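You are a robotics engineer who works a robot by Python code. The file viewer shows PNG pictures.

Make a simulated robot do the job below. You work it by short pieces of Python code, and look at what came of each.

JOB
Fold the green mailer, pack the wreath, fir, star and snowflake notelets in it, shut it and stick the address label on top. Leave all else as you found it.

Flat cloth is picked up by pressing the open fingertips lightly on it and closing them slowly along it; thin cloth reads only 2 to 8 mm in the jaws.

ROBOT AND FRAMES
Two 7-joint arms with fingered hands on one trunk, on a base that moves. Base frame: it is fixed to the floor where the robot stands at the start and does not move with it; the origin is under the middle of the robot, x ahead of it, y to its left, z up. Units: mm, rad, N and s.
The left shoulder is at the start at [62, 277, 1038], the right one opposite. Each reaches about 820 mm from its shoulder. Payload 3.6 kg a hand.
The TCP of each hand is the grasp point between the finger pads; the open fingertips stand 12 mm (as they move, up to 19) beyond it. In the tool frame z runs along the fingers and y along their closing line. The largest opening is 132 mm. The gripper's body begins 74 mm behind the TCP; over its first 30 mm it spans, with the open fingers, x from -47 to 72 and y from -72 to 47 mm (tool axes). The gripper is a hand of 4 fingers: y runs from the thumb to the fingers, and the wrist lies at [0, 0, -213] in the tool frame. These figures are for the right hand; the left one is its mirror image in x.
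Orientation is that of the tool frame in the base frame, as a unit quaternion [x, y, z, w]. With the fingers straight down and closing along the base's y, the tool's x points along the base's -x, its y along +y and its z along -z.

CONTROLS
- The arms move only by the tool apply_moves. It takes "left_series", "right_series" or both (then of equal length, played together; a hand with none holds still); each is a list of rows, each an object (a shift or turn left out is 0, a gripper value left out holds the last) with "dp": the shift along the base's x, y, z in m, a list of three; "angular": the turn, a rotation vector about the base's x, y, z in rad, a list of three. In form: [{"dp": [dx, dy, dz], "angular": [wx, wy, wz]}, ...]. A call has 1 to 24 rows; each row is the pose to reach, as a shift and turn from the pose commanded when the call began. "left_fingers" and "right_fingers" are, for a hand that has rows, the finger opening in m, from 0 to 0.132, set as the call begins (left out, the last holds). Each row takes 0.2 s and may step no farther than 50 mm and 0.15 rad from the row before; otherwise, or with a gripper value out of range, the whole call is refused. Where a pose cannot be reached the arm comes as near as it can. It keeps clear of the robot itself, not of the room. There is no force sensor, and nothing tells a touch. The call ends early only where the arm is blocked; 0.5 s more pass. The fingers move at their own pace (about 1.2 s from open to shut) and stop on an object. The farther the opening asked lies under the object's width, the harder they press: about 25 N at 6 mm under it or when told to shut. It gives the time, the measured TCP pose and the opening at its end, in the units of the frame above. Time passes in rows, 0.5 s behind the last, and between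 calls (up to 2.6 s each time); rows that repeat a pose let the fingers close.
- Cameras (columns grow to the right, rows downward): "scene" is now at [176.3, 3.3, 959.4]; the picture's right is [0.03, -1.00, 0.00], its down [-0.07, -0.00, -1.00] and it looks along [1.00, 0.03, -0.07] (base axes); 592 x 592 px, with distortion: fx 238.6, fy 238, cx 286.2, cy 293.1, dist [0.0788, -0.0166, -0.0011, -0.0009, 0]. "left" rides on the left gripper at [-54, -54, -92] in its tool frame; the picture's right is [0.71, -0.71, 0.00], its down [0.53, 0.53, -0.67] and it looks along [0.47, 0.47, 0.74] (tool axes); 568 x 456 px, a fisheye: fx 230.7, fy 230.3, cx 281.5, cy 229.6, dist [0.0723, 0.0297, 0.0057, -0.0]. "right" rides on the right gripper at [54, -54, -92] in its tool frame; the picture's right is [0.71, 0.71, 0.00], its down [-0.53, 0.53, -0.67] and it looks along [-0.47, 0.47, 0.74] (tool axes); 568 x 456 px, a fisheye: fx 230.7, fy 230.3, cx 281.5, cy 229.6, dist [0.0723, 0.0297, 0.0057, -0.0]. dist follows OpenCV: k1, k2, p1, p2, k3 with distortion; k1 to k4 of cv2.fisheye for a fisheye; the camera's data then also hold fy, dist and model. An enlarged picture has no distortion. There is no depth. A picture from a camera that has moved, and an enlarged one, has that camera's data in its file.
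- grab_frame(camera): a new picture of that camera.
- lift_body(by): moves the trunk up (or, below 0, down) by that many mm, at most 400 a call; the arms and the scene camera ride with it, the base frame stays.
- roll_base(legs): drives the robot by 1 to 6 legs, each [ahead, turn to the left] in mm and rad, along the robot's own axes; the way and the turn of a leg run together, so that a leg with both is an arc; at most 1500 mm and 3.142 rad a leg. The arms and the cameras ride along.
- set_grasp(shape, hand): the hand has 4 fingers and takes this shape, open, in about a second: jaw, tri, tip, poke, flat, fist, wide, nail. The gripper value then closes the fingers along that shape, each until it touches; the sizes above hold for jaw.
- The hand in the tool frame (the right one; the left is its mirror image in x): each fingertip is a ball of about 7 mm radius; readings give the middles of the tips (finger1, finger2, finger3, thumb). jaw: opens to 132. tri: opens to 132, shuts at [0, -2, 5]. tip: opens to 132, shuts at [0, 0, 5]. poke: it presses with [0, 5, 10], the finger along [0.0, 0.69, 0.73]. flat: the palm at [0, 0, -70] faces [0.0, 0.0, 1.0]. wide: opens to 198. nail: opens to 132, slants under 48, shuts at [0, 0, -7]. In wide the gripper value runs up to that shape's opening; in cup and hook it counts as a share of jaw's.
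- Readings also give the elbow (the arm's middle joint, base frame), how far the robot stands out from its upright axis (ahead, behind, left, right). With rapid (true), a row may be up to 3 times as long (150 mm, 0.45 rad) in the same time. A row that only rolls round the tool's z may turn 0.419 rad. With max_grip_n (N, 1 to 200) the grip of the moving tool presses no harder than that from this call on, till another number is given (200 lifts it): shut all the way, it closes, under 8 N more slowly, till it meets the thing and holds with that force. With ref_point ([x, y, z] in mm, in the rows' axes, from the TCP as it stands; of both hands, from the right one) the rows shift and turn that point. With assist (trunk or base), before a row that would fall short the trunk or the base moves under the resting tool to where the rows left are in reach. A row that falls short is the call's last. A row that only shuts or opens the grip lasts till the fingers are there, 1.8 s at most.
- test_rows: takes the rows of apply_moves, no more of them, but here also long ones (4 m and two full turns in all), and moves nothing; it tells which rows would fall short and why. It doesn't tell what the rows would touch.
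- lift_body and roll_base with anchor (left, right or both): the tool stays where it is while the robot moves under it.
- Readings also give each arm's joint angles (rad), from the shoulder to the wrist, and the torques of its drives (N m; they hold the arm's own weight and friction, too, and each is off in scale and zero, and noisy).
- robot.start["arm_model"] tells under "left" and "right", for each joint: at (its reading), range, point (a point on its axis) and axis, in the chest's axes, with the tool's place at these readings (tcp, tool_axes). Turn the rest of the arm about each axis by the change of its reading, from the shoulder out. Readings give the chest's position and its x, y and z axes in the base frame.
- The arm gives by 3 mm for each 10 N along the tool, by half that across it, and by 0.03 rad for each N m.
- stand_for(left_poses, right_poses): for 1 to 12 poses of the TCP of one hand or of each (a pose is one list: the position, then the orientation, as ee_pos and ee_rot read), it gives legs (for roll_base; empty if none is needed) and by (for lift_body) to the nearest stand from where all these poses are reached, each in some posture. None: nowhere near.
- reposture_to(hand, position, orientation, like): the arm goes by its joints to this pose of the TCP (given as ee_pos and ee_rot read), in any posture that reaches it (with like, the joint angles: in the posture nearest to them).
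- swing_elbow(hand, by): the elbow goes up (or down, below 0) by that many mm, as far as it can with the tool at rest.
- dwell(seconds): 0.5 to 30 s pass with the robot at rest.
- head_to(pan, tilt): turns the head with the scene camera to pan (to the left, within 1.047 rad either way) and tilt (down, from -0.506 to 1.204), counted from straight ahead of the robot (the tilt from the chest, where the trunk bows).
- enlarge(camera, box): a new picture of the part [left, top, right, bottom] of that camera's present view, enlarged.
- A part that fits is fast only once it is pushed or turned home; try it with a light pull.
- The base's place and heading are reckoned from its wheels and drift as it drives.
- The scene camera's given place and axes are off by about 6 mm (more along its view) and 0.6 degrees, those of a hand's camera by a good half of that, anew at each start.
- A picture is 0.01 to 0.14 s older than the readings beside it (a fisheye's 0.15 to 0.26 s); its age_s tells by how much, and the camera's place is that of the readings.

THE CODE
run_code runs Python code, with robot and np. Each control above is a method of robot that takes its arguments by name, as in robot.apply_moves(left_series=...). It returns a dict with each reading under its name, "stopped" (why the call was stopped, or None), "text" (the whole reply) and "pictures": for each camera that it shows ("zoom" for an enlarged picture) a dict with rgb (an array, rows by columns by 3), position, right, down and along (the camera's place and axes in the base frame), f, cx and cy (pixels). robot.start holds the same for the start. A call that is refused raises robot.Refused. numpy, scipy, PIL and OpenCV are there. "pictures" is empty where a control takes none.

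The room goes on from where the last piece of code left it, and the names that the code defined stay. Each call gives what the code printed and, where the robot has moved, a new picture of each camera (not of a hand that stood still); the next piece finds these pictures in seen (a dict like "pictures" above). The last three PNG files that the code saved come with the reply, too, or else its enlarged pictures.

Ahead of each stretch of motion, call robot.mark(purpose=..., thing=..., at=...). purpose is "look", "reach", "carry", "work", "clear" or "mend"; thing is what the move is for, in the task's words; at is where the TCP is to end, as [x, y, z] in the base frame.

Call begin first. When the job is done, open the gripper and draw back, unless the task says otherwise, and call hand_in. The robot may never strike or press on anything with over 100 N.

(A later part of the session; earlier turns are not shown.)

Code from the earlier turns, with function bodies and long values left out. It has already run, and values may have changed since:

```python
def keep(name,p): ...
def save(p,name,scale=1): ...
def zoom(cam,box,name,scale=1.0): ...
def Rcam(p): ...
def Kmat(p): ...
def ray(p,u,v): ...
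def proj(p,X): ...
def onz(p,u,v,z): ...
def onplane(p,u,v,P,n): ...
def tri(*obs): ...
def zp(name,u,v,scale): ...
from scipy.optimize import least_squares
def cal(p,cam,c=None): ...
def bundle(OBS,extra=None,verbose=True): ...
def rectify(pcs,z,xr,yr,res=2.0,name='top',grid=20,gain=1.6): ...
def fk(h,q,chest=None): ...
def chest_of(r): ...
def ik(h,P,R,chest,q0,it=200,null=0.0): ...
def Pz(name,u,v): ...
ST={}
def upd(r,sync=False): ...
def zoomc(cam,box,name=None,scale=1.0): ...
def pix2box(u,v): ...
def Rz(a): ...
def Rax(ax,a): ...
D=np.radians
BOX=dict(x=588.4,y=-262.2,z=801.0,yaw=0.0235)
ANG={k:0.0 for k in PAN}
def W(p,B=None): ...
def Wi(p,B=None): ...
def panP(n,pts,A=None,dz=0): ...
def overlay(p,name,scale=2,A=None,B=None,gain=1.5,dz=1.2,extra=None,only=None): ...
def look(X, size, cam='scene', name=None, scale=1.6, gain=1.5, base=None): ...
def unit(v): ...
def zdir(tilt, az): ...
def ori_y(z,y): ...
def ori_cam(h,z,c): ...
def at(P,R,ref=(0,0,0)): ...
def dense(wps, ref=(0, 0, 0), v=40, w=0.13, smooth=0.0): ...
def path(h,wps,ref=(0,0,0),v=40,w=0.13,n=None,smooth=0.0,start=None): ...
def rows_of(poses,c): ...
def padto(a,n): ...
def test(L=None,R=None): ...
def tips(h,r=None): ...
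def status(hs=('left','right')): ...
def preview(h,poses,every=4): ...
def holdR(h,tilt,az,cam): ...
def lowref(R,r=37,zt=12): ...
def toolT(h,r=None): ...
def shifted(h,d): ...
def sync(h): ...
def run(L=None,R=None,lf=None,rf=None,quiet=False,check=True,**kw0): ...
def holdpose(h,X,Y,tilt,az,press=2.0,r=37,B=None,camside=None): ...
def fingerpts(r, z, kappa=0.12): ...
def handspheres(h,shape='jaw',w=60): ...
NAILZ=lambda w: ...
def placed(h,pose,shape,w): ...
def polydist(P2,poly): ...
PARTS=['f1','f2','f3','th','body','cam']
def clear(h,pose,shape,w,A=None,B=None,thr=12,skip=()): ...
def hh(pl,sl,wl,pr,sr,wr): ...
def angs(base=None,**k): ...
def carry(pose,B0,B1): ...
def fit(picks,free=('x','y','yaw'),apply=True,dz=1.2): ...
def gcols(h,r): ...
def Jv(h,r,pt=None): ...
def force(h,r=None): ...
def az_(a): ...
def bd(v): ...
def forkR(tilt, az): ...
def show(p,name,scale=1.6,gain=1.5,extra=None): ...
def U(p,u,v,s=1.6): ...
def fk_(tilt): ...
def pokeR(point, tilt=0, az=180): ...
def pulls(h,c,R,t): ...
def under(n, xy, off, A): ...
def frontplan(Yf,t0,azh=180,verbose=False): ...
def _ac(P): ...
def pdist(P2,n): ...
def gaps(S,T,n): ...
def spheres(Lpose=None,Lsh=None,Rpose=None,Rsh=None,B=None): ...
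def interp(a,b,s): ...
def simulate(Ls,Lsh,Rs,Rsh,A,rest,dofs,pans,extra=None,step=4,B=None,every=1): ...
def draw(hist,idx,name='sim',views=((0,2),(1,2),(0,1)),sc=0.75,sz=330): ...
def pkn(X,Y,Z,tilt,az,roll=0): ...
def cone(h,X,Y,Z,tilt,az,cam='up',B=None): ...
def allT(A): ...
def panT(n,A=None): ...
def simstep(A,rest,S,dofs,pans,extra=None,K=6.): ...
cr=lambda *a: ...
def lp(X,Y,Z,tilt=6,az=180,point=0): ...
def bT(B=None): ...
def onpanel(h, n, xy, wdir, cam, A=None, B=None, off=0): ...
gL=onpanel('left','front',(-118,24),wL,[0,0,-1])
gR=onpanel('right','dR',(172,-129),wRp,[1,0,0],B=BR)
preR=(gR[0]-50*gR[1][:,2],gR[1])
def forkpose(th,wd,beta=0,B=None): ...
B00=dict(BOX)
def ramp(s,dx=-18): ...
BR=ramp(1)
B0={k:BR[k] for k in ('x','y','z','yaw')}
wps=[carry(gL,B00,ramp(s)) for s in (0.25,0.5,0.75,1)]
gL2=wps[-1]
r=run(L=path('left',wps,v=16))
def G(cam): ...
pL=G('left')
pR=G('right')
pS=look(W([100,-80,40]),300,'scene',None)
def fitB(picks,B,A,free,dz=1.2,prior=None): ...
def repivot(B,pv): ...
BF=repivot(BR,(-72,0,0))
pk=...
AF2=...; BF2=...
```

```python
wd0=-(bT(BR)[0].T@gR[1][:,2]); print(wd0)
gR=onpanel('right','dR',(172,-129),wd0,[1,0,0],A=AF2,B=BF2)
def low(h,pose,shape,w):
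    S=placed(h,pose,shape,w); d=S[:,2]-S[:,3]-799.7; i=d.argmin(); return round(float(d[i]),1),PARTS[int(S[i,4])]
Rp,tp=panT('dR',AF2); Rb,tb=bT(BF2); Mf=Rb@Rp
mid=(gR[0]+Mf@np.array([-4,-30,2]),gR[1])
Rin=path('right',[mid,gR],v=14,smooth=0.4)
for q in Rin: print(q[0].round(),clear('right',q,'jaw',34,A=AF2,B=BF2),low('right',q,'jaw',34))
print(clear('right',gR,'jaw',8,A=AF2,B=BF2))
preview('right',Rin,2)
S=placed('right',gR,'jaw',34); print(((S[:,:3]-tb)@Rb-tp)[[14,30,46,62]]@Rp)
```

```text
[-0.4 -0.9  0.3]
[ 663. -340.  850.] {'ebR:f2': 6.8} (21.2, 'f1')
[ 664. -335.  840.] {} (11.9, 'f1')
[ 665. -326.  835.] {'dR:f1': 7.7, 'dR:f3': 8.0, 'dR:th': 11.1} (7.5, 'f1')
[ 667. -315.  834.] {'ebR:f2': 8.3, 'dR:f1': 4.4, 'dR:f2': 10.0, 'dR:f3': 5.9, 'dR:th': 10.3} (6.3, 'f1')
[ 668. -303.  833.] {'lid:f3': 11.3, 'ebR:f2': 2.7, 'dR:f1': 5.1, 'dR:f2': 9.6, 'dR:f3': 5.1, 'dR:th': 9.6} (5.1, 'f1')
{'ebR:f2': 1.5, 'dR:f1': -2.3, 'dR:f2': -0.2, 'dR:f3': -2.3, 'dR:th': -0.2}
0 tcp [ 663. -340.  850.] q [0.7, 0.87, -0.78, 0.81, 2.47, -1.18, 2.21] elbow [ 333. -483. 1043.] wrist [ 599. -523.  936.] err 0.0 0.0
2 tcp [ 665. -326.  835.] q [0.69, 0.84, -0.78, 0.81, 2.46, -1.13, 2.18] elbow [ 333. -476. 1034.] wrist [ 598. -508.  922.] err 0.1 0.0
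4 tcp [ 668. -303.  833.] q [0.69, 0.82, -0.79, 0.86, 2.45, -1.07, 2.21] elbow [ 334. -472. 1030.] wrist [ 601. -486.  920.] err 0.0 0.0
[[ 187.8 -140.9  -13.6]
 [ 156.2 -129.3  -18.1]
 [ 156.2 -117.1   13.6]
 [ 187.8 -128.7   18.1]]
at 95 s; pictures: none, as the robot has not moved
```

```python
FX=(174,-127)
gR=onpanel('right','dR',FX,wd0,[1,0,0],A=AF2,B=BF2,off=0.5)
mid=(gR[0]+Mf@np.array([-4,-30,2]),gR[1])
robot.mark(purpose='reach',thing='right dust flap of the green mailer',at=[float(x) for x in gR[0].round()])
Rin=path('right',[mid,gR],v=14,smooth=0.4)
r=run(R=Rin,rf=30,quiet=True)
pR=G('right'); overlay(pR,'ovR',2,B=BF2,A=AF2,extra=tips('right'))
status(['right'])
```

```text
5 rows: every row is in reach
right pos [669.7, -301.3, 832.8] err [-0.9  0.2 -0.1] rot err [0.003, 0.001, -0.004] w 29.3 elbow [333.4, -473.8, 1031.4] 
   q [0.684, 0.824, -0.775, 0.88, 2.435, -1.065, 2.225] tau [14.23, 10.01, 5.37, 0.48, 0.62, 0.05, -0.05] 
   tips tool [[21.5, 0.2, 5.3], [-0.3, 21.2, 5.1], [-20.4, 0.4, 4.9], [0.0, -22.3, 4.6]] 
   tips box [[168.3, -140.3, 15.0], [140.1, -129.4, 16.9], [145.7, -119.2, 43.3], [174.3, -129.8, 43.7]]
t 96.4 chest [109.7, 0.7, 1182.1] stopped None
at 96 s; pictures: scene, right, ovR.png
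```

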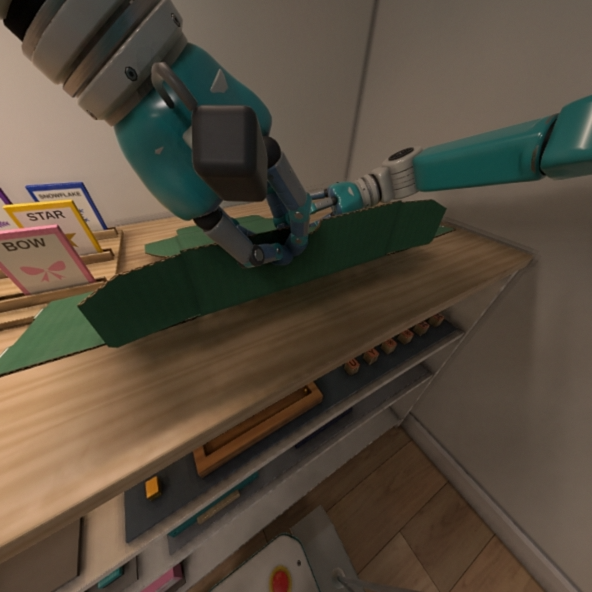

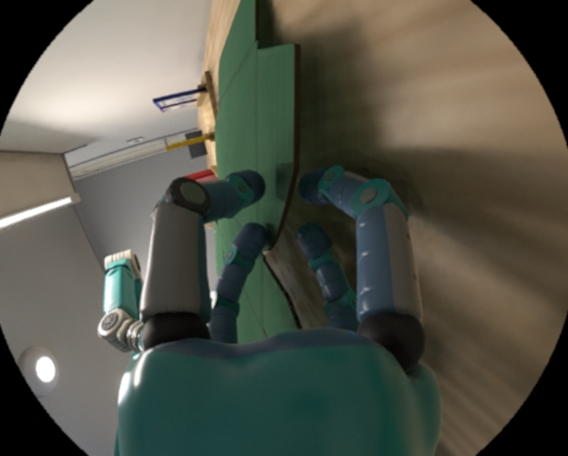

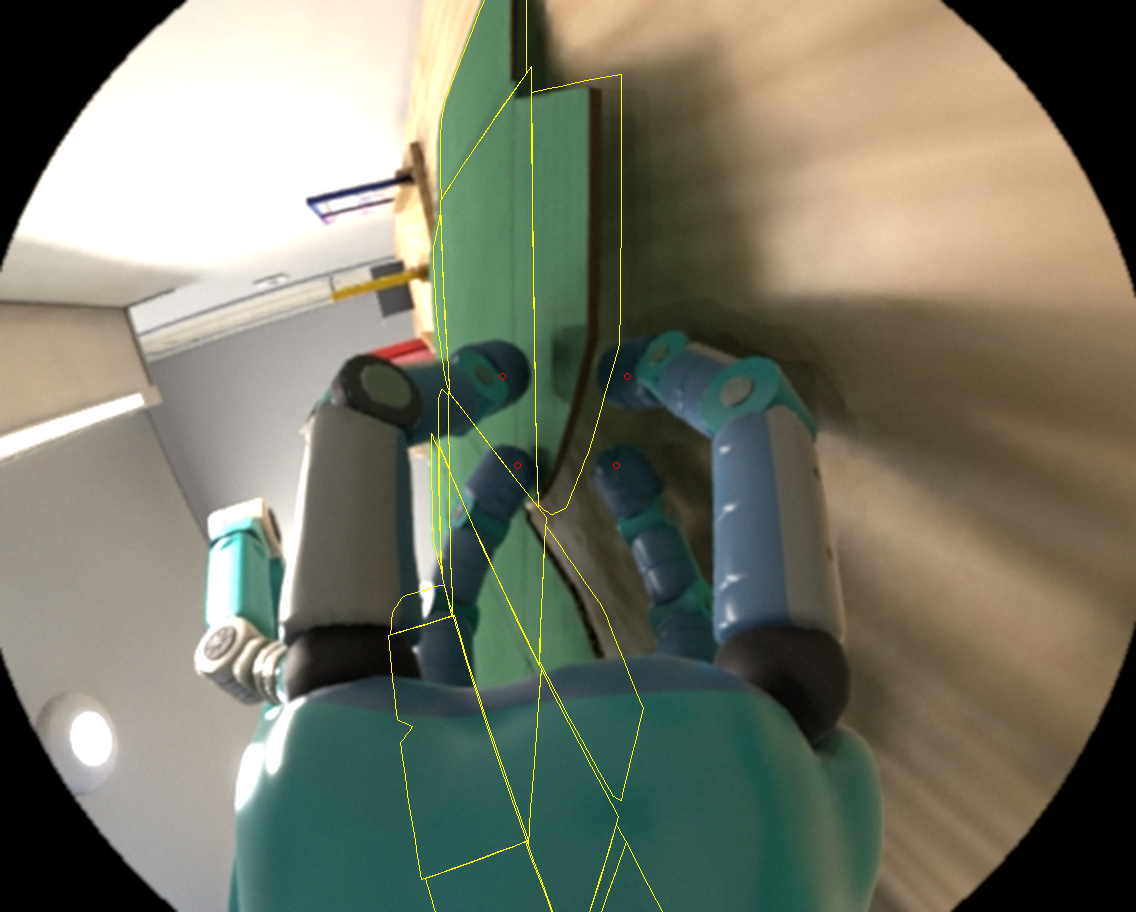

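```python
pR2=G('right'); overlay(pR2,'ovR',2,B=BF2,A=AF2,extra=tips('right'))
pS2=look(W([100,-80,40]),300,'scene',None); overlay(pS2,'ov_z',1.6,B=BF2,A=AF2)
print(pR2['position'],pR['position'],pR2['age_s'])
```

```text
[ 710.7 -408.9  868.4] [ 710.7 -408.9  868.4] 0.249
at 96 s; pictures: ovR.png, ov_z.png
```

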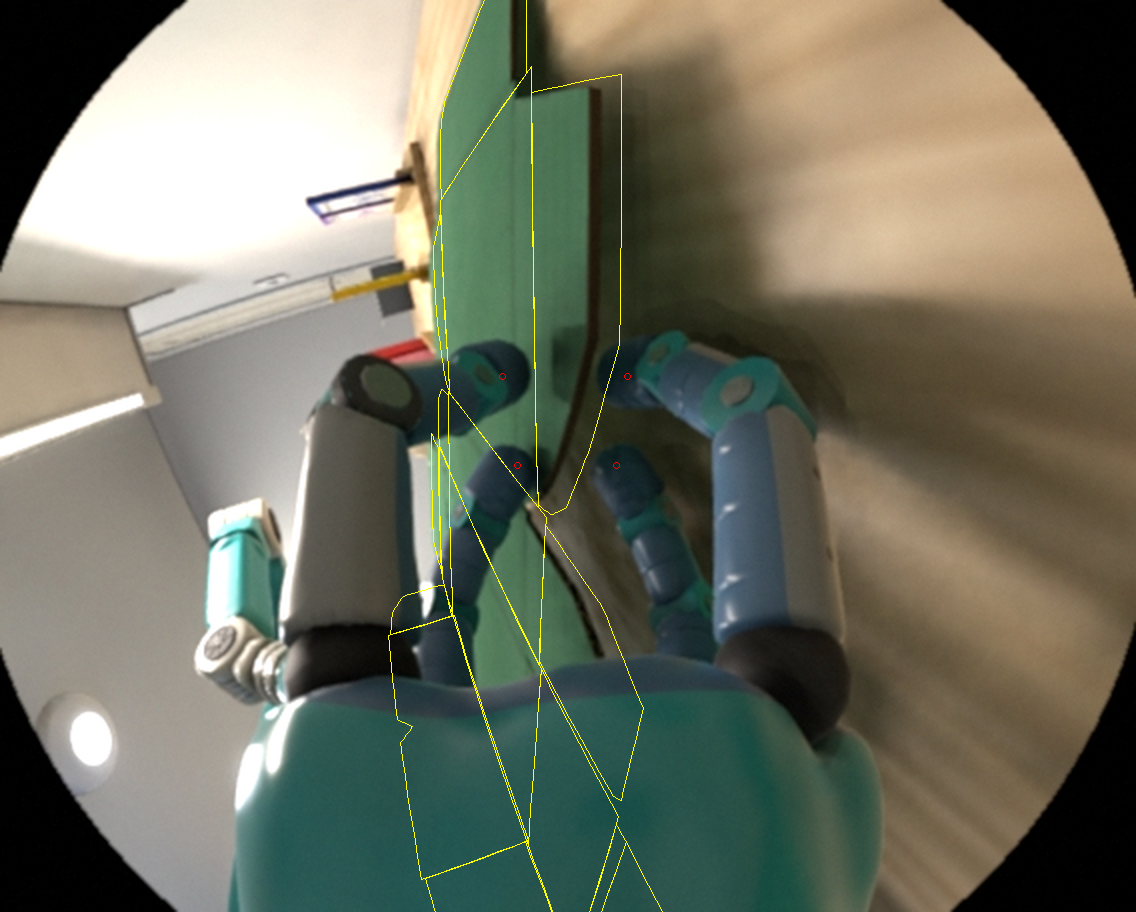

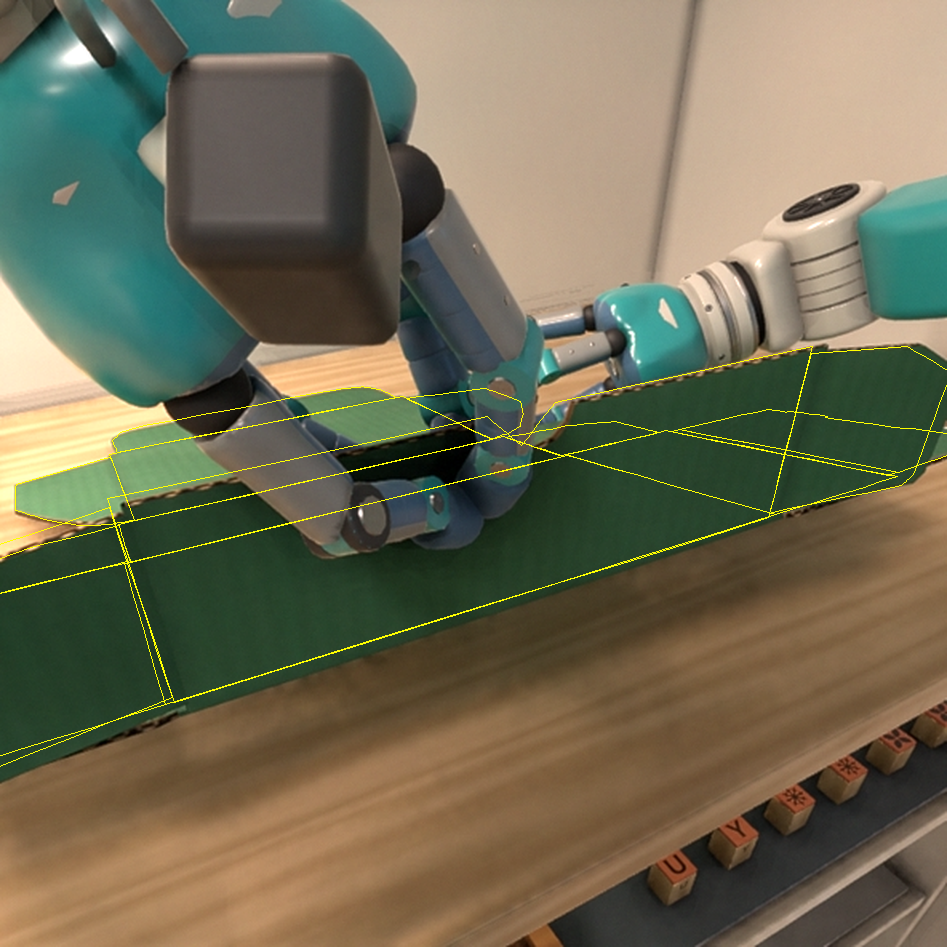

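```python
def bT(B=None):
    B=B or BOX; R=Rz(B['yaw']); t=np.array([B['x'],B['y'],B['z']])
    if B.get('pitch') or B.get('roll'):
        Rp=Rax([0,1,0],D(B.get('pitch',0)))@Rax([1,0,0],D(B.get('roll',0))); pv=np.array(B.get('pivot',(0,0,0)),float); return R@Rp,t+R@(pv-Rp@pv)
    return R,t
pk2=pk+[(pR2,589,88,2,'dR',(249.5,-158)),(pR2,515,96,2,'dR',(268,-102.8)),(pR2,527,505,2,'back',(137.4,-108)),
        (pS2,826,348,1.6,'front',(-135.7,-110.5),0),(pS2,786,512,1.6,'front',(-72,-111),0),(pS2,180,708,1.6,'front',(-72,111),0),(pS2,113,514,1.6,'front',(-135.7,110.5),0)]
BF3,AF3=fitB(pk2,dict(BF,roll=0.0),ANG,('x','y','z','yaw','pitch','roll','back','lid','dR','ebR','front'),prior={'x':0.3,'y':0.3,'z':0.3,'yaw':30,'roll':0.3,'dR':0.3,'ebR':0.3,'back':0.2,'lid':0.2,'front':0.1})
overlay(pR2,'ovR',2,B=BF3,A=AF3,extra=tips('right'))
def toflat(P,n,A,B):
    Rp,tp=panT(n,A); return (Wi(P,B)-tp)@Rp
print(toflat(tips('right'),'dR',AF3,BF3), toflat(tips('right'),'dR',AF3,BF3).mean(0))
```

```text
{'x': 508.4, 'y': -167.5, 'z': 893.2, 'yaw': -0.0178, 'pitch': 16.3, 'roll': -0.6, 'back': 3.6, 'lid': 2.0, 'dR': 0.3, 'ebR': -1.6, 'front': 73.2} res mm [2.7 2.8 0.7 2.3 1.7 0.8 1.3 4.3 2.2 4.8 0.9 3.6 0.5 0.8]
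[[ 187.2 -137.2  -15. ]
 [ 159.1 -126.5  -18.3]
 [ 159.6 -116.6    8.9]
 [ 187.8 -127.    14.4]] [ 173.4 -126.8   -2.5]
at 96 s; pictures: ovR.png
```

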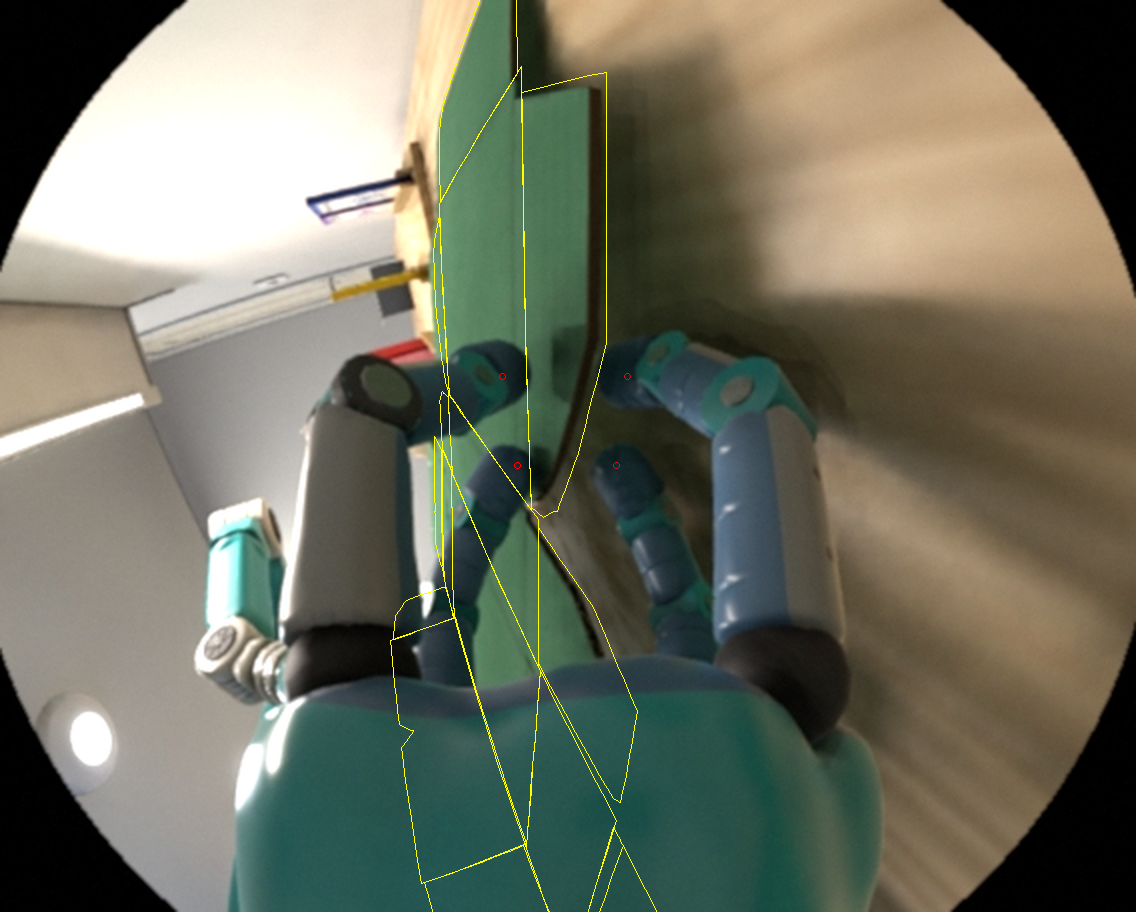

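```python
z1=zoomc('right',[200,0,400,200]); show(z1,'z1',1.6,gain=1.3)
z2=zoomc('right',[210,170,390,350]); show(z2,'z2',1.6,gain=1.6)
z3=look(W([150,-130,40]),110,'scene',None); overlay(z3,'z3',1.6,B=BF3,A=AF3,only=['dR','ebR','outR','lid'])
```

```text
at 96 s; pictures: z1.png, z2.png, z3.png
```

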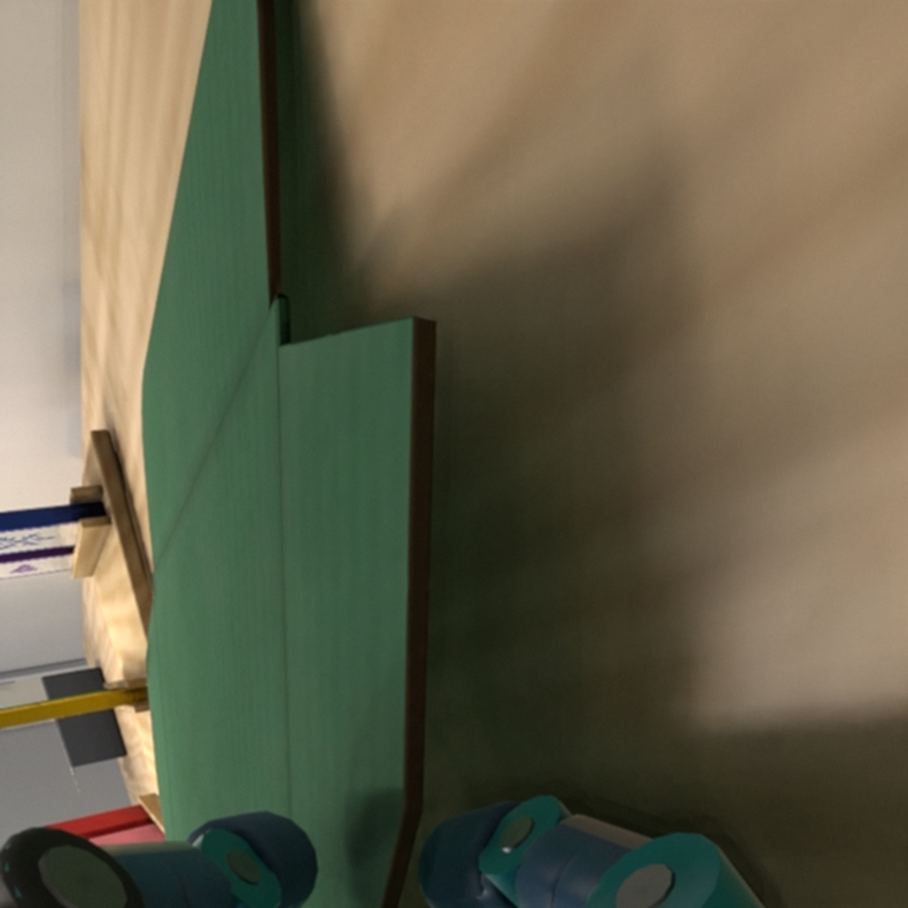

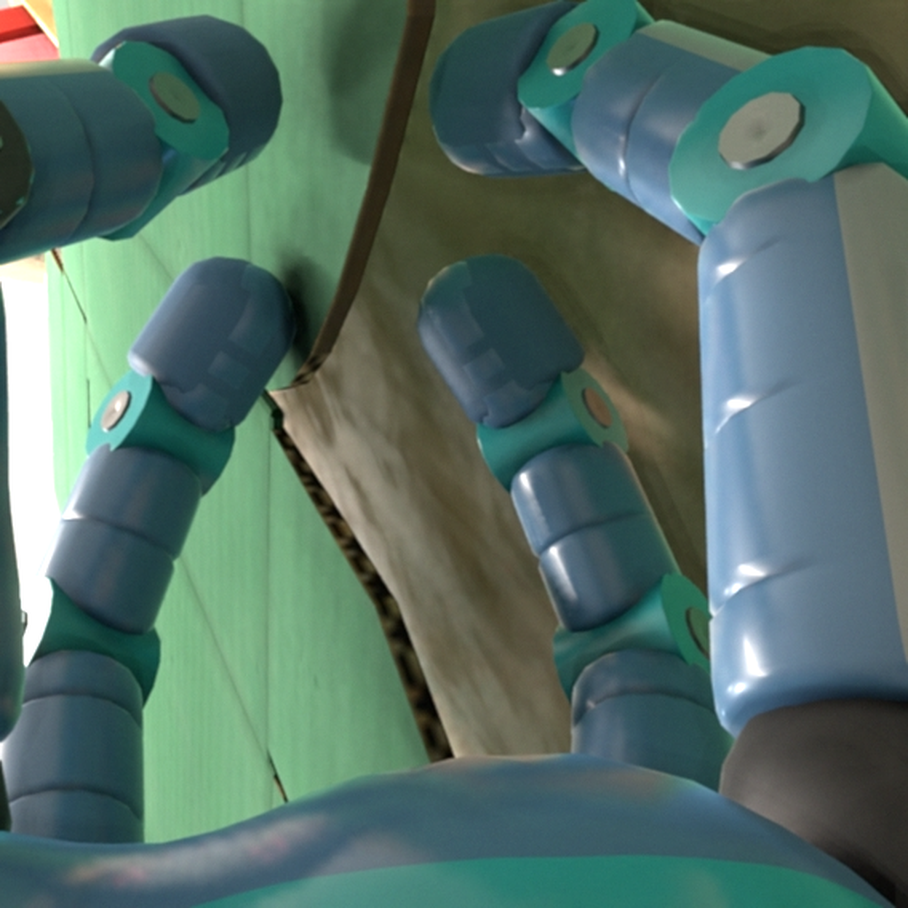

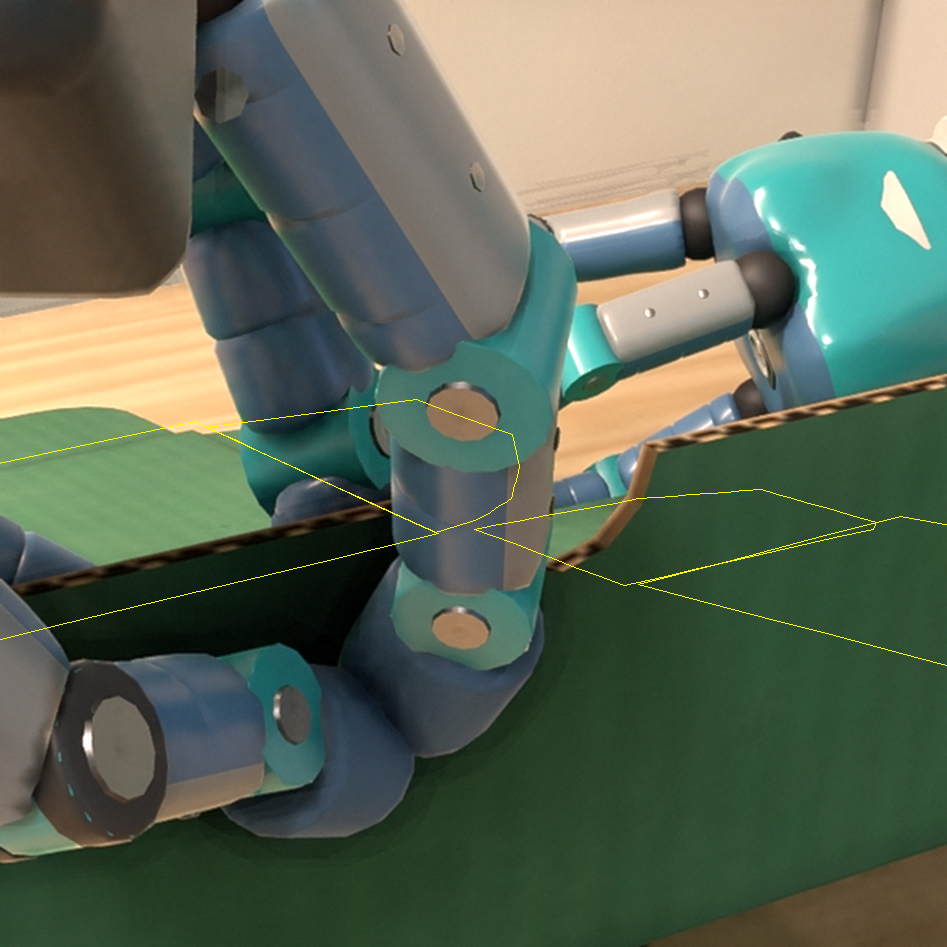

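```python
pk3=[(z1,414,318,1.6,'dR',(249.5,-158)),(z1,280,345,1.6,'dR',(268,-102.8)),(z1,278,297,1.6,'lid',(276,-102.8)),(z1,404,810,1.6,'dR',(198,-158)),
     (z2,268,392,1.6,'back',(137.4,-103)),(z2,270,752,1.6,'back',(73,-111)),
     (pS2,15,513,1.6,'dL',(198,158)),(pS2,17,484,1.6,'dL',(249.5,158)),
     (pS2,826,348,1.6,'front',(-135.7,-110.5),0),(pS2,786,512,1.6,'front',(-72,-111),0),(pS2,180,708,1.6,'front',(-72,111),0),(pS2,113,514,1.6,'front',(-135.7,110.5),0)]
BF3,AF3=fitB(pk3,dict(BF,roll=0.0),ANG,('x','y','z','yaw','pitch','roll','back','lid','dR','front'),prior={'x':0.2,'y':0.2,'z':0.2,'yaw':10,'roll':0.2,'dR':0.2,'back':0.2,'lid':0.2,'front':0.1})
print(toflat(tips('right'),'dR',AF3,BF3), toflat(tips('right'),'dR',AF3,BF3).mean(0))
overlay(pR2,'ovR',2,B=BF3,A=AF3,extra=tips('right'))
overlay(pk[0][0],'ovR0',2,B=BF3,A=AF3)
```

```text
{'x': 507.6, 'y': -166.5, 'z': 893.9, 'yaw': -0.0141, 'pitch': 15.2, 'roll': -0.6, 'back': 0.7, 'lid': 3.9, 'dR': 1.9, 'front': 74.1} res mm [2.2 0.7 2.5 1.4 2.  4.6 1.5 3.1 1.3 3.5 1.1 0.1]
[[ 187.6 -138.2  -17.1]
 [ 159.5 -127.3  -20.1]
 [ 160.1 -118.3    7.4]
 [ 188.2 -129.    12.6]] [ 173.9 -128.2   -4.3]
at 96 s; pictures: ovR.png, ovR0.png
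```

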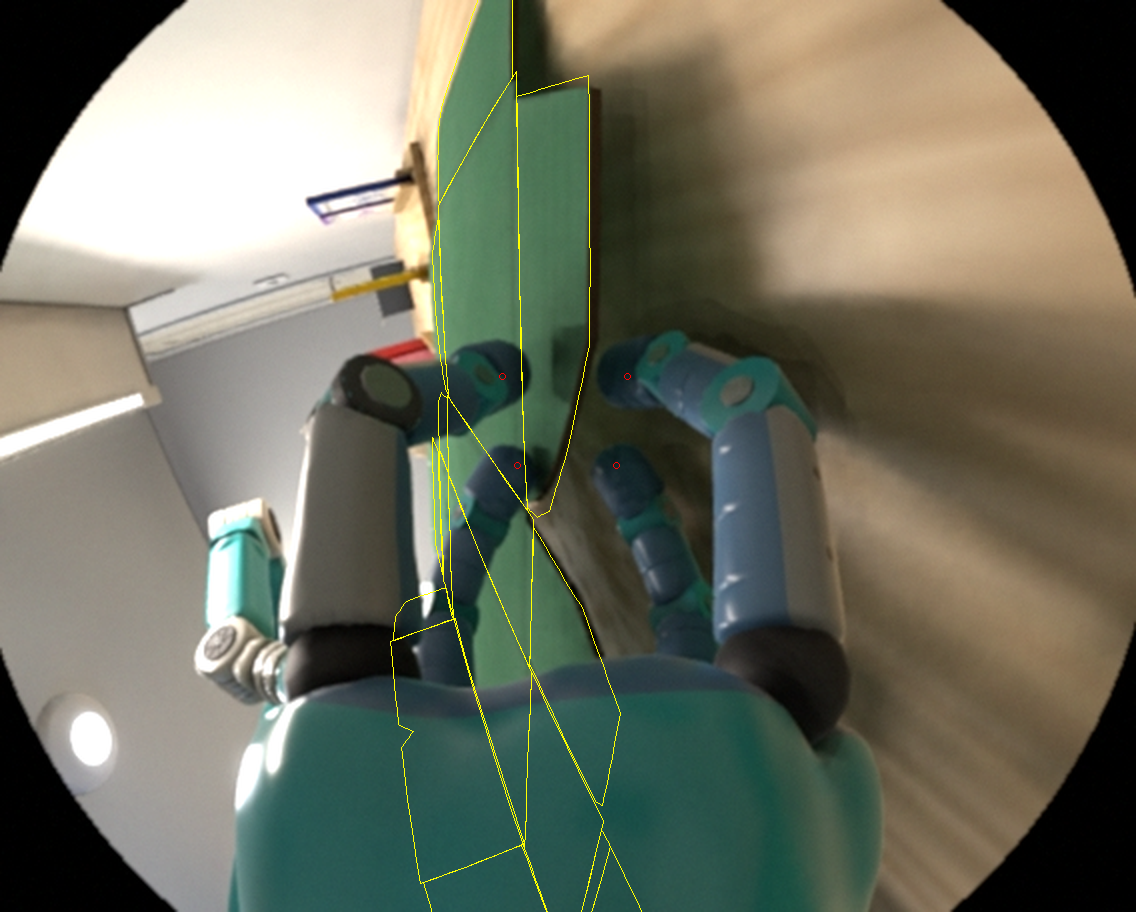

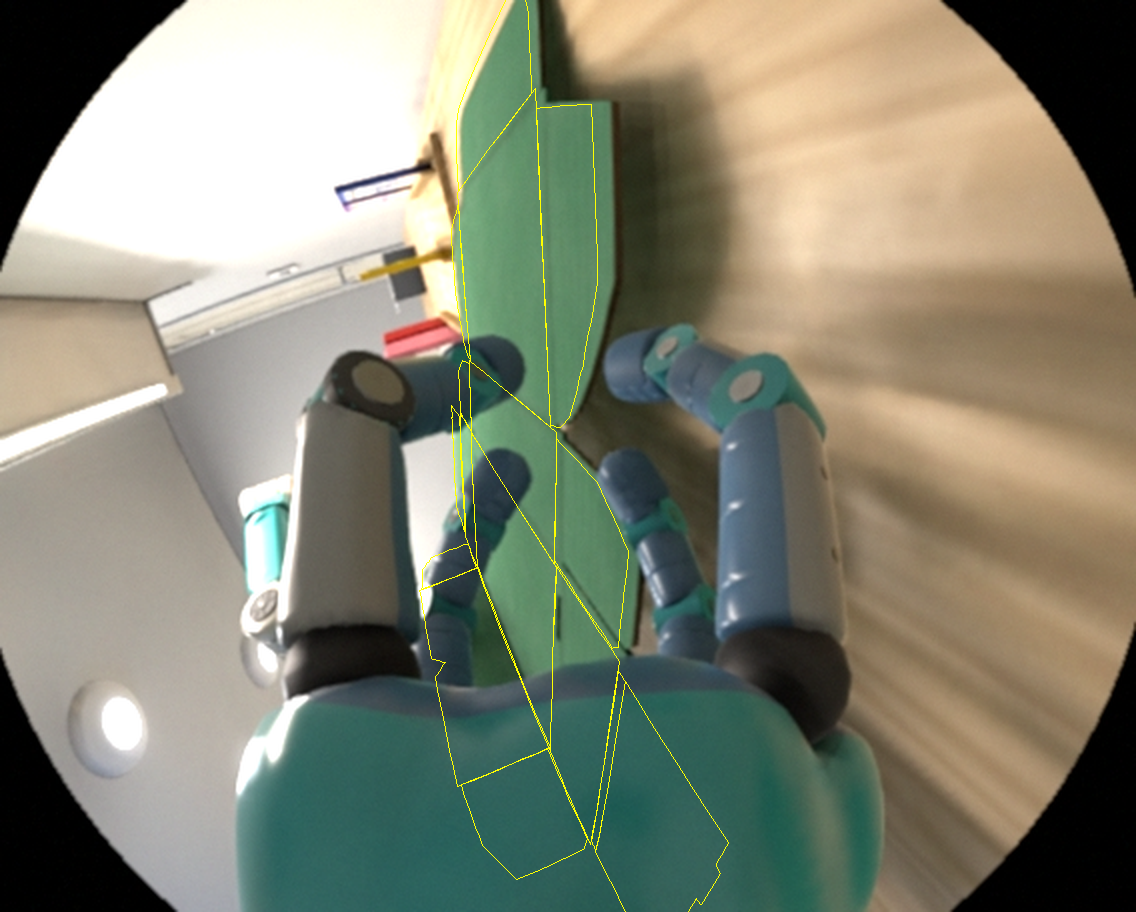

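```python
gR=shifted('right',[0.5,1.0,3.0])
r=run(R=[gR],rf=0,max_grip_n=14,check=False)
pR=G('right'); overlay(pR,'ovR',2,B=BF3,A=AF3,extra=tips('right'))
print(toflat(tips('right'),'dR',AF3,BF3))
print(toflat(tips('left'),'front',AF3,BF3))
```

```text
right pos [670.2, -300.6, 835.3] err [-0.9 -0.1 -0.6] rot err [0.003, 0.001, -0.004] w 16.1 elbow [332.3, -473.3, 1033.1] 
   q [0.686, 0.827, -0.775, 0.888, 2.433, -1.061, 2.232] tau [14.44, 10.05, 5.34, 0.41, 0.57, 0.05, -0.06] 
   tips tool [[15.8, -0.1, 3.9], [-0.4, 16.8, 5.0], [-17.5, 0.6, 4.5], [-0.2, -14.5, 5.7]] 
   tips box [[165.5, -137.9, 22.1], [144.0, -128.7, 22.2], [147.5, -120.3, 43.9], [168.9, -128.1, 41.1]]
t 97.0 chest [109.6, 0.4, 1182.1] stopped None
[[ 183.6 -136.1  -10.6]
 [ 162.3 -126.9  -14.1]
 [ 161.7 -119.4    8.2]
 [ 183.4 -127.1    9.1]]
[[-121.5   18.9   -2. ]
 [-121.9   17.9    7.5]
 [-115.2   26.3    7.1]
 [-115.6   25.4   -1.8]]
at 97 s; pictures: scene, right, ovR.png
```

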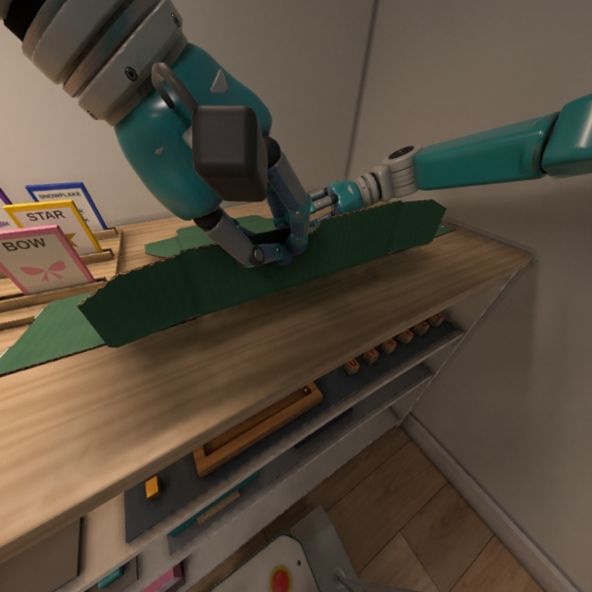

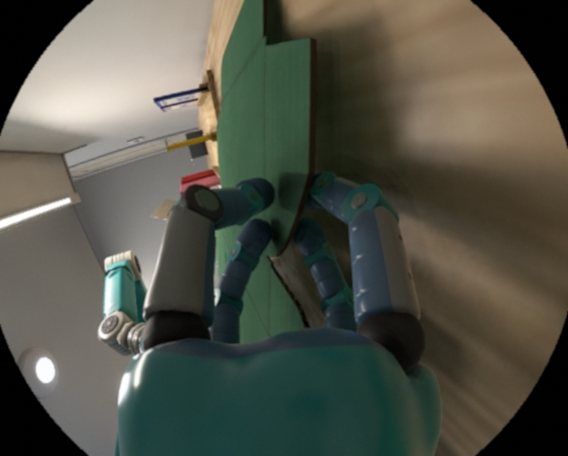

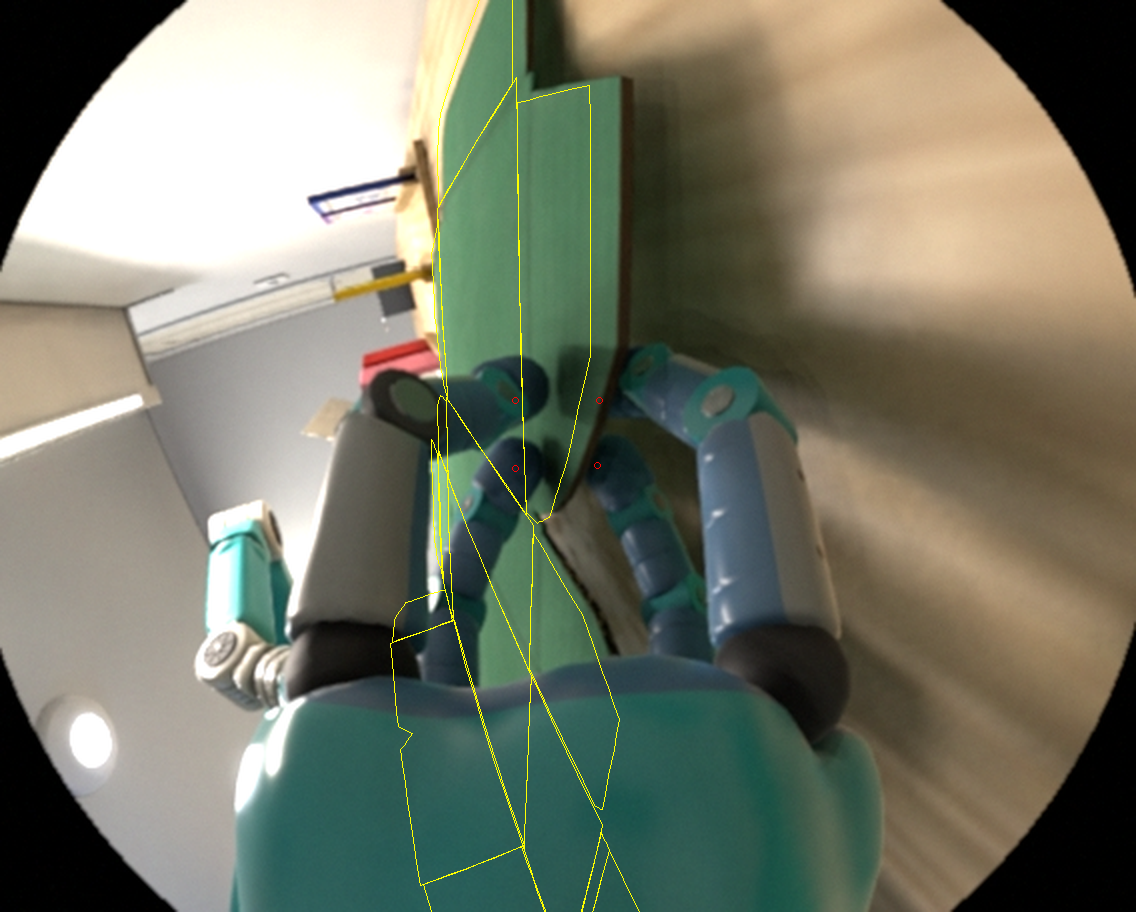

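```python
g=robot.grab_frame(camera='right'); print([k for k in g.keys()])
if 'right_width' in g: ST['r']=g
else: ST['r']=robot.dwell(seconds=0.5)
status(['right'])
pR=G('right'); overlay(pR,'ovR',2,B=BF3,A=AF3,extra=tips('right'))
z1=zoomc('right',[200,0,400,200]); show(z1,'z1',1.6,gain=1.3)
z2=zoomc('right',[210,170,390,350]); show(z2,'z2',1.6,gain=1.6)
```

```text
['stopped', 'text', 'taken', 'pictures']
right pos [670.0, -300.8, 835.2] err [-1.1 -0.3 -0.7] rot err [0.003, 0.001, -0.004] w 4.7 elbow [332.3, -473.3, 1033.1] 
   q [0.684, 0.827, -0.775, 0.888, 2.433, -1.061, 2.232] tau [15.03, 9.34, 5.6, 0.1, 0.61, 0.06, -0.1] 
   tips tool [[11.6, 0.6, 5.6], [0.3, 8.6, 6.0], [-12.9, 0.0, 4.3], [-0.1, -8.2, 5.3]] 
   tips box [[163.1, -134.5, 23.7], [150.9, -128.4, 26.3], [150.1, -123.0, 41.2], [163.7, -128.7, 37.2]]
t 97.7 chest [109.6, 0.5, 1182.1] stopped None
at 98 s; pictures: scene, right, ovR.png, z1.png, z2.png
```

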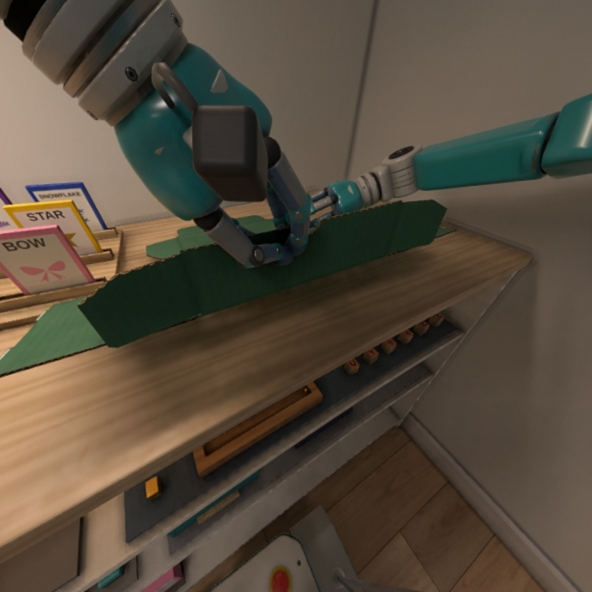

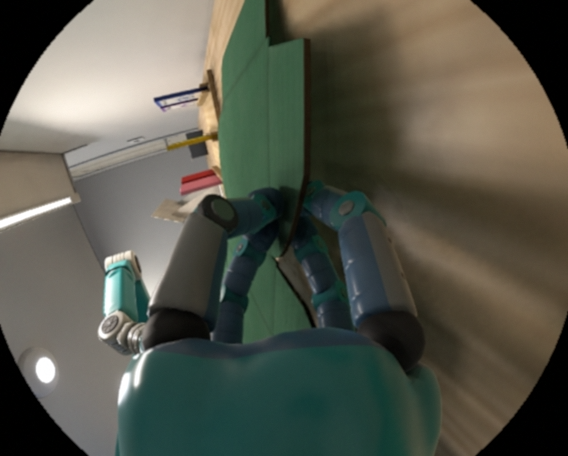

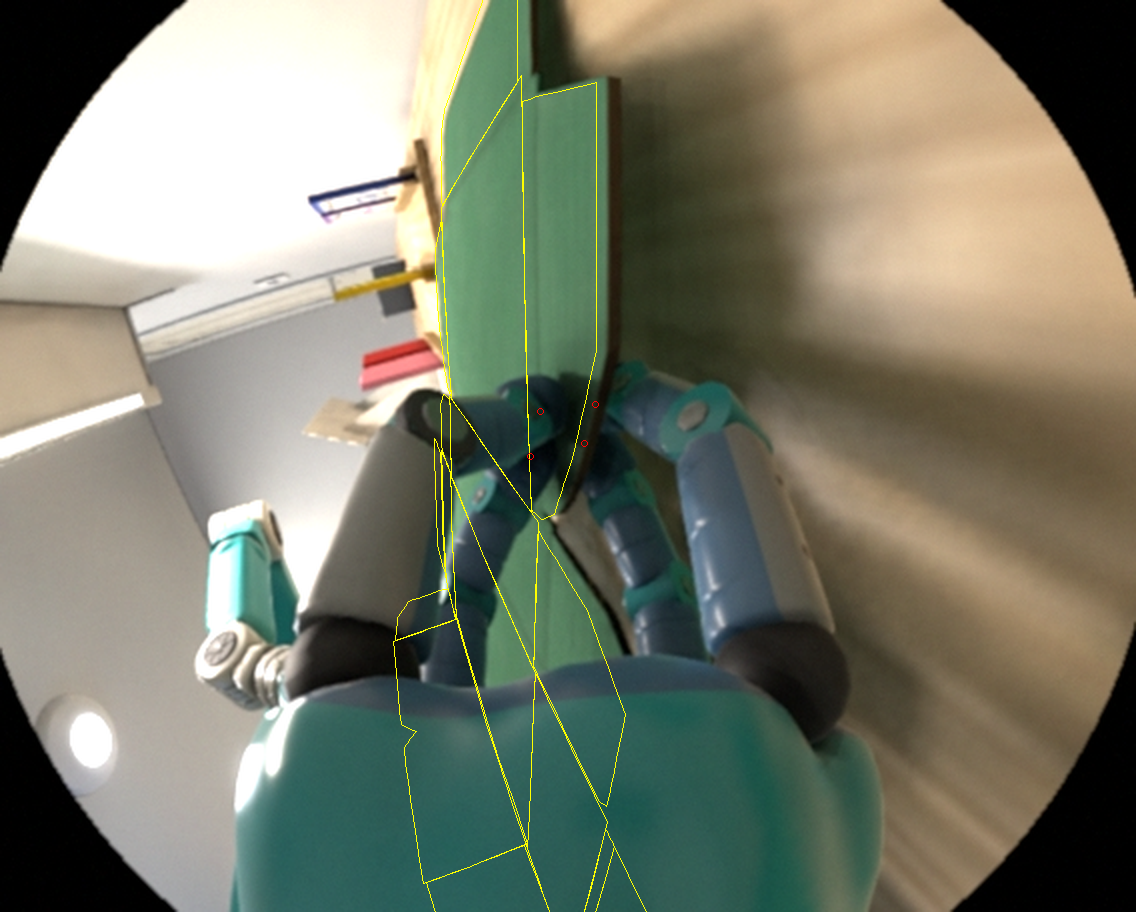

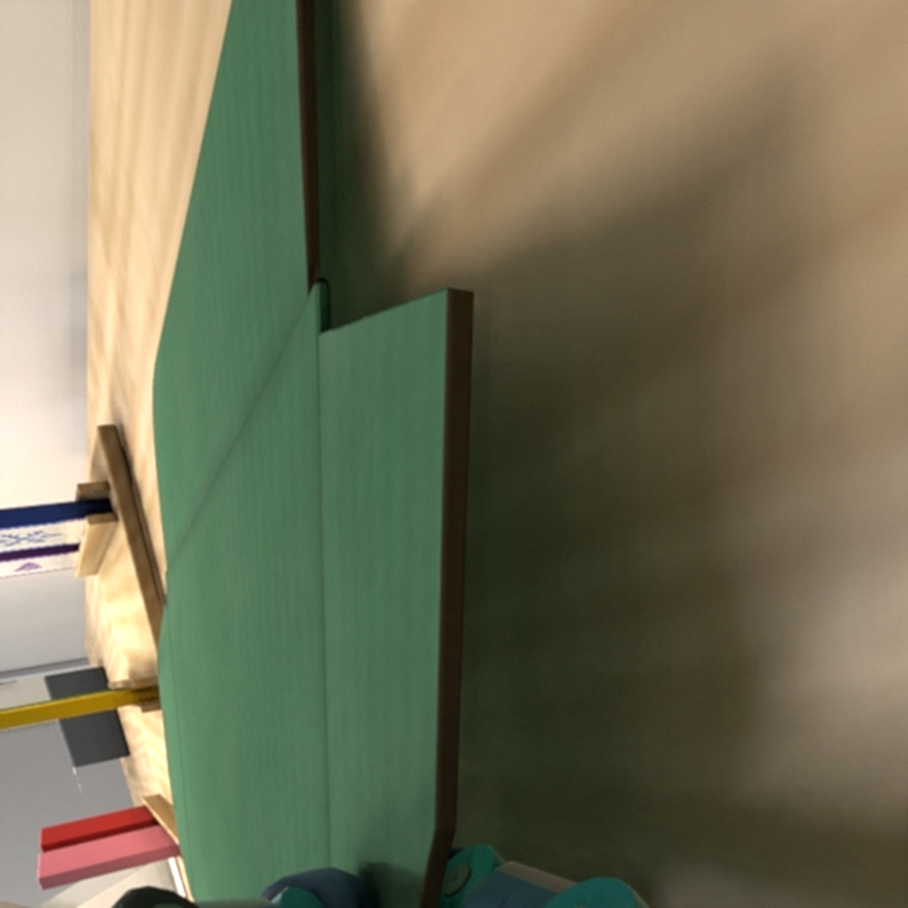

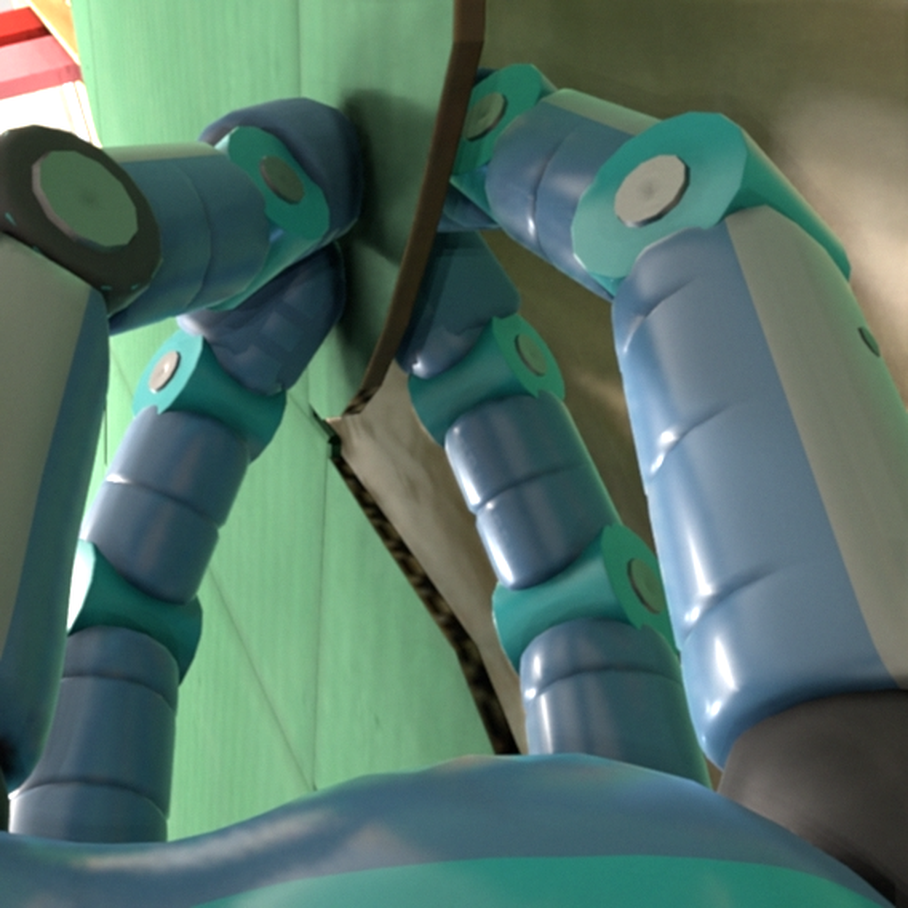

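```python
def Tpan(n,A,B):
    Rp,tp=panT(n,A); Rb,tb=bT(B); return Rb@Rp,Rb@tp+tb
def follow(pose,n,A0,B0,A1,B1):
    R0,t0=Tpan(n,A0,B0); R1,t1=Tpan(n,A1,B1); Rr=R1@R0.T; return (Rr@(pose[0]-t0)+t1,Rr@pose[1])
pk4=[(z1,448,290,1.6,'dR',(248,-158)),(z1,319,332,1.6,'dR',(268,-102.8)),(z1,316,284,1.6,'lid',(276,-102.8)),(z1,436,830,1.6,'dR',(198,-158)),
     (z2,326,420,1.6,'back',(137.4,-103))]+pk3[6:]
BF4,AF4=fitB(pk4,BF3,AF3,('x','y','z','yaw','pitch','roll','back','lid','dR','front'),prior={'x':0.2,'y':0.2,'z':0.2,'yaw':10,'roll':0.2,'dR':0.1,'back':0.2,'lid':0.2,'front':0.1})
fl=toflat(tips('right'),'dR',AF4,BF4); print(fl,fl.mean(0))
for X,Y,tl,az in [(-25,35,45,95),(-15,35,45,95),(-5,35,45,100),(-15,45,50,95),(-5,45,50,95),(-25,35,50,90)]:
    c=cone('left',X,Y,11.5,tl,az,'ccw',B=B0); cp=Wi(placed('left',c,'jaw',0)[-3,:3],B0)
    print((X,Y,tl,az),cp.round(),[ (th,clear('left',c,'jaw',0,A=angs(back=th,lid=b,dR=15),B=B0,thr=10,skip=('base',))) for th,b in ((100,25),(110,25),(118,25))])
```

```text
{'x': 508.4, 'y': -168.1, 'z': 893.1, 'yaw': -0.0201, 'pitch': 16.4, 'roll': -0.2, 'back': 1.3, 'lid': 5.3, 'dR': 5.1, 'front': 73.5} res mm [1.8 1.5 0.8 0.6 1.9 1.8 1.  0.8 3.4 0.6 1.9]
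[[ 180.9 -130.    -6.2]
 [ 168.4 -124.1   -5.3]
 [ 165.  -120.2    9.7]
 [ 179.2 -125.5    7.6]] [ 173.4 -125.     1.4]
(-25, 35, 45, 95) [-117.  102.   86.] [(100, {'dL:body': -7.0}), (110, {'lid:body': -4.0, 'dL:body': -33.2}), (118, {'lid:f2': -1.2, 'lid:body': -20.0, 'dL:body': -36.3})]
(-15, 35, 45, 95) [-107.  102.   86.] [(100, {'dL:body': -15.6}), (110, {'lid:f2': 6.9, 'lid:body': -9.1, 'dL:body': -35.2}), (118, {'lid:f2': -7.2, 'lid:body': -25.3, 'dL:body': -39.1})]
(-5, 35, 45, 100) [-103.   94.   86.] [(100, {'lid:body': 8.6, 'dL:body': -14.9}), (110, {'lid:f2': 2.0, 'lid:body': -11.3, 'dL:body': -37.0}), (118, {'lid:f2': -8.2, 'lid:body': -27.4, 'dL:body': -40.3})]
(-15, 45, 50, 95) [-108.  118.   80.] [(100, {'dL:body': 1.0}), (110, {'lid:f2': 9.4, 'lid:body': -0.3, 'dL:body': -22.6}), (118, {'lid:f2': -4.5, 'lid:body': -11.2, 'dL:f2': 8.4, 'dL:body': -35.4})]
(-5, 45, 50, 95) [-98. 118.  80.] [(100, {'front:cam': 4.2, 'efL:cam': 5.0, 'dL:body': -5.5}), (110, {'front:cam': 4.2, 'lid:f2': 2.4, 'lid:body': -7.4, 'efL:cam': 5.0, 'dL:body': -29.3}), (118, {'front:cam': 4.2, 'lid:f2': -9.1, 'lid:body': -12.7, 'efL:cam': 5.0, 'dL:f2': 7.6, 'dL:body': -38.0})]
(-25, 35, 50, 90) [-111.  116.   80.] [(100, {'front:cam': 9.9, 'dL:body': -6.0}), (110, {'front:cam': 9.9, 'lid:body': 0.3, 'dL:body': -24.2}), (118, {'front:cam': 9.9, 'lid:f2': -0.5, 'lid:body': -15.2, 'dL:body': -38.6})]
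at 98 s; pictures: none, as the robot has not moved
```

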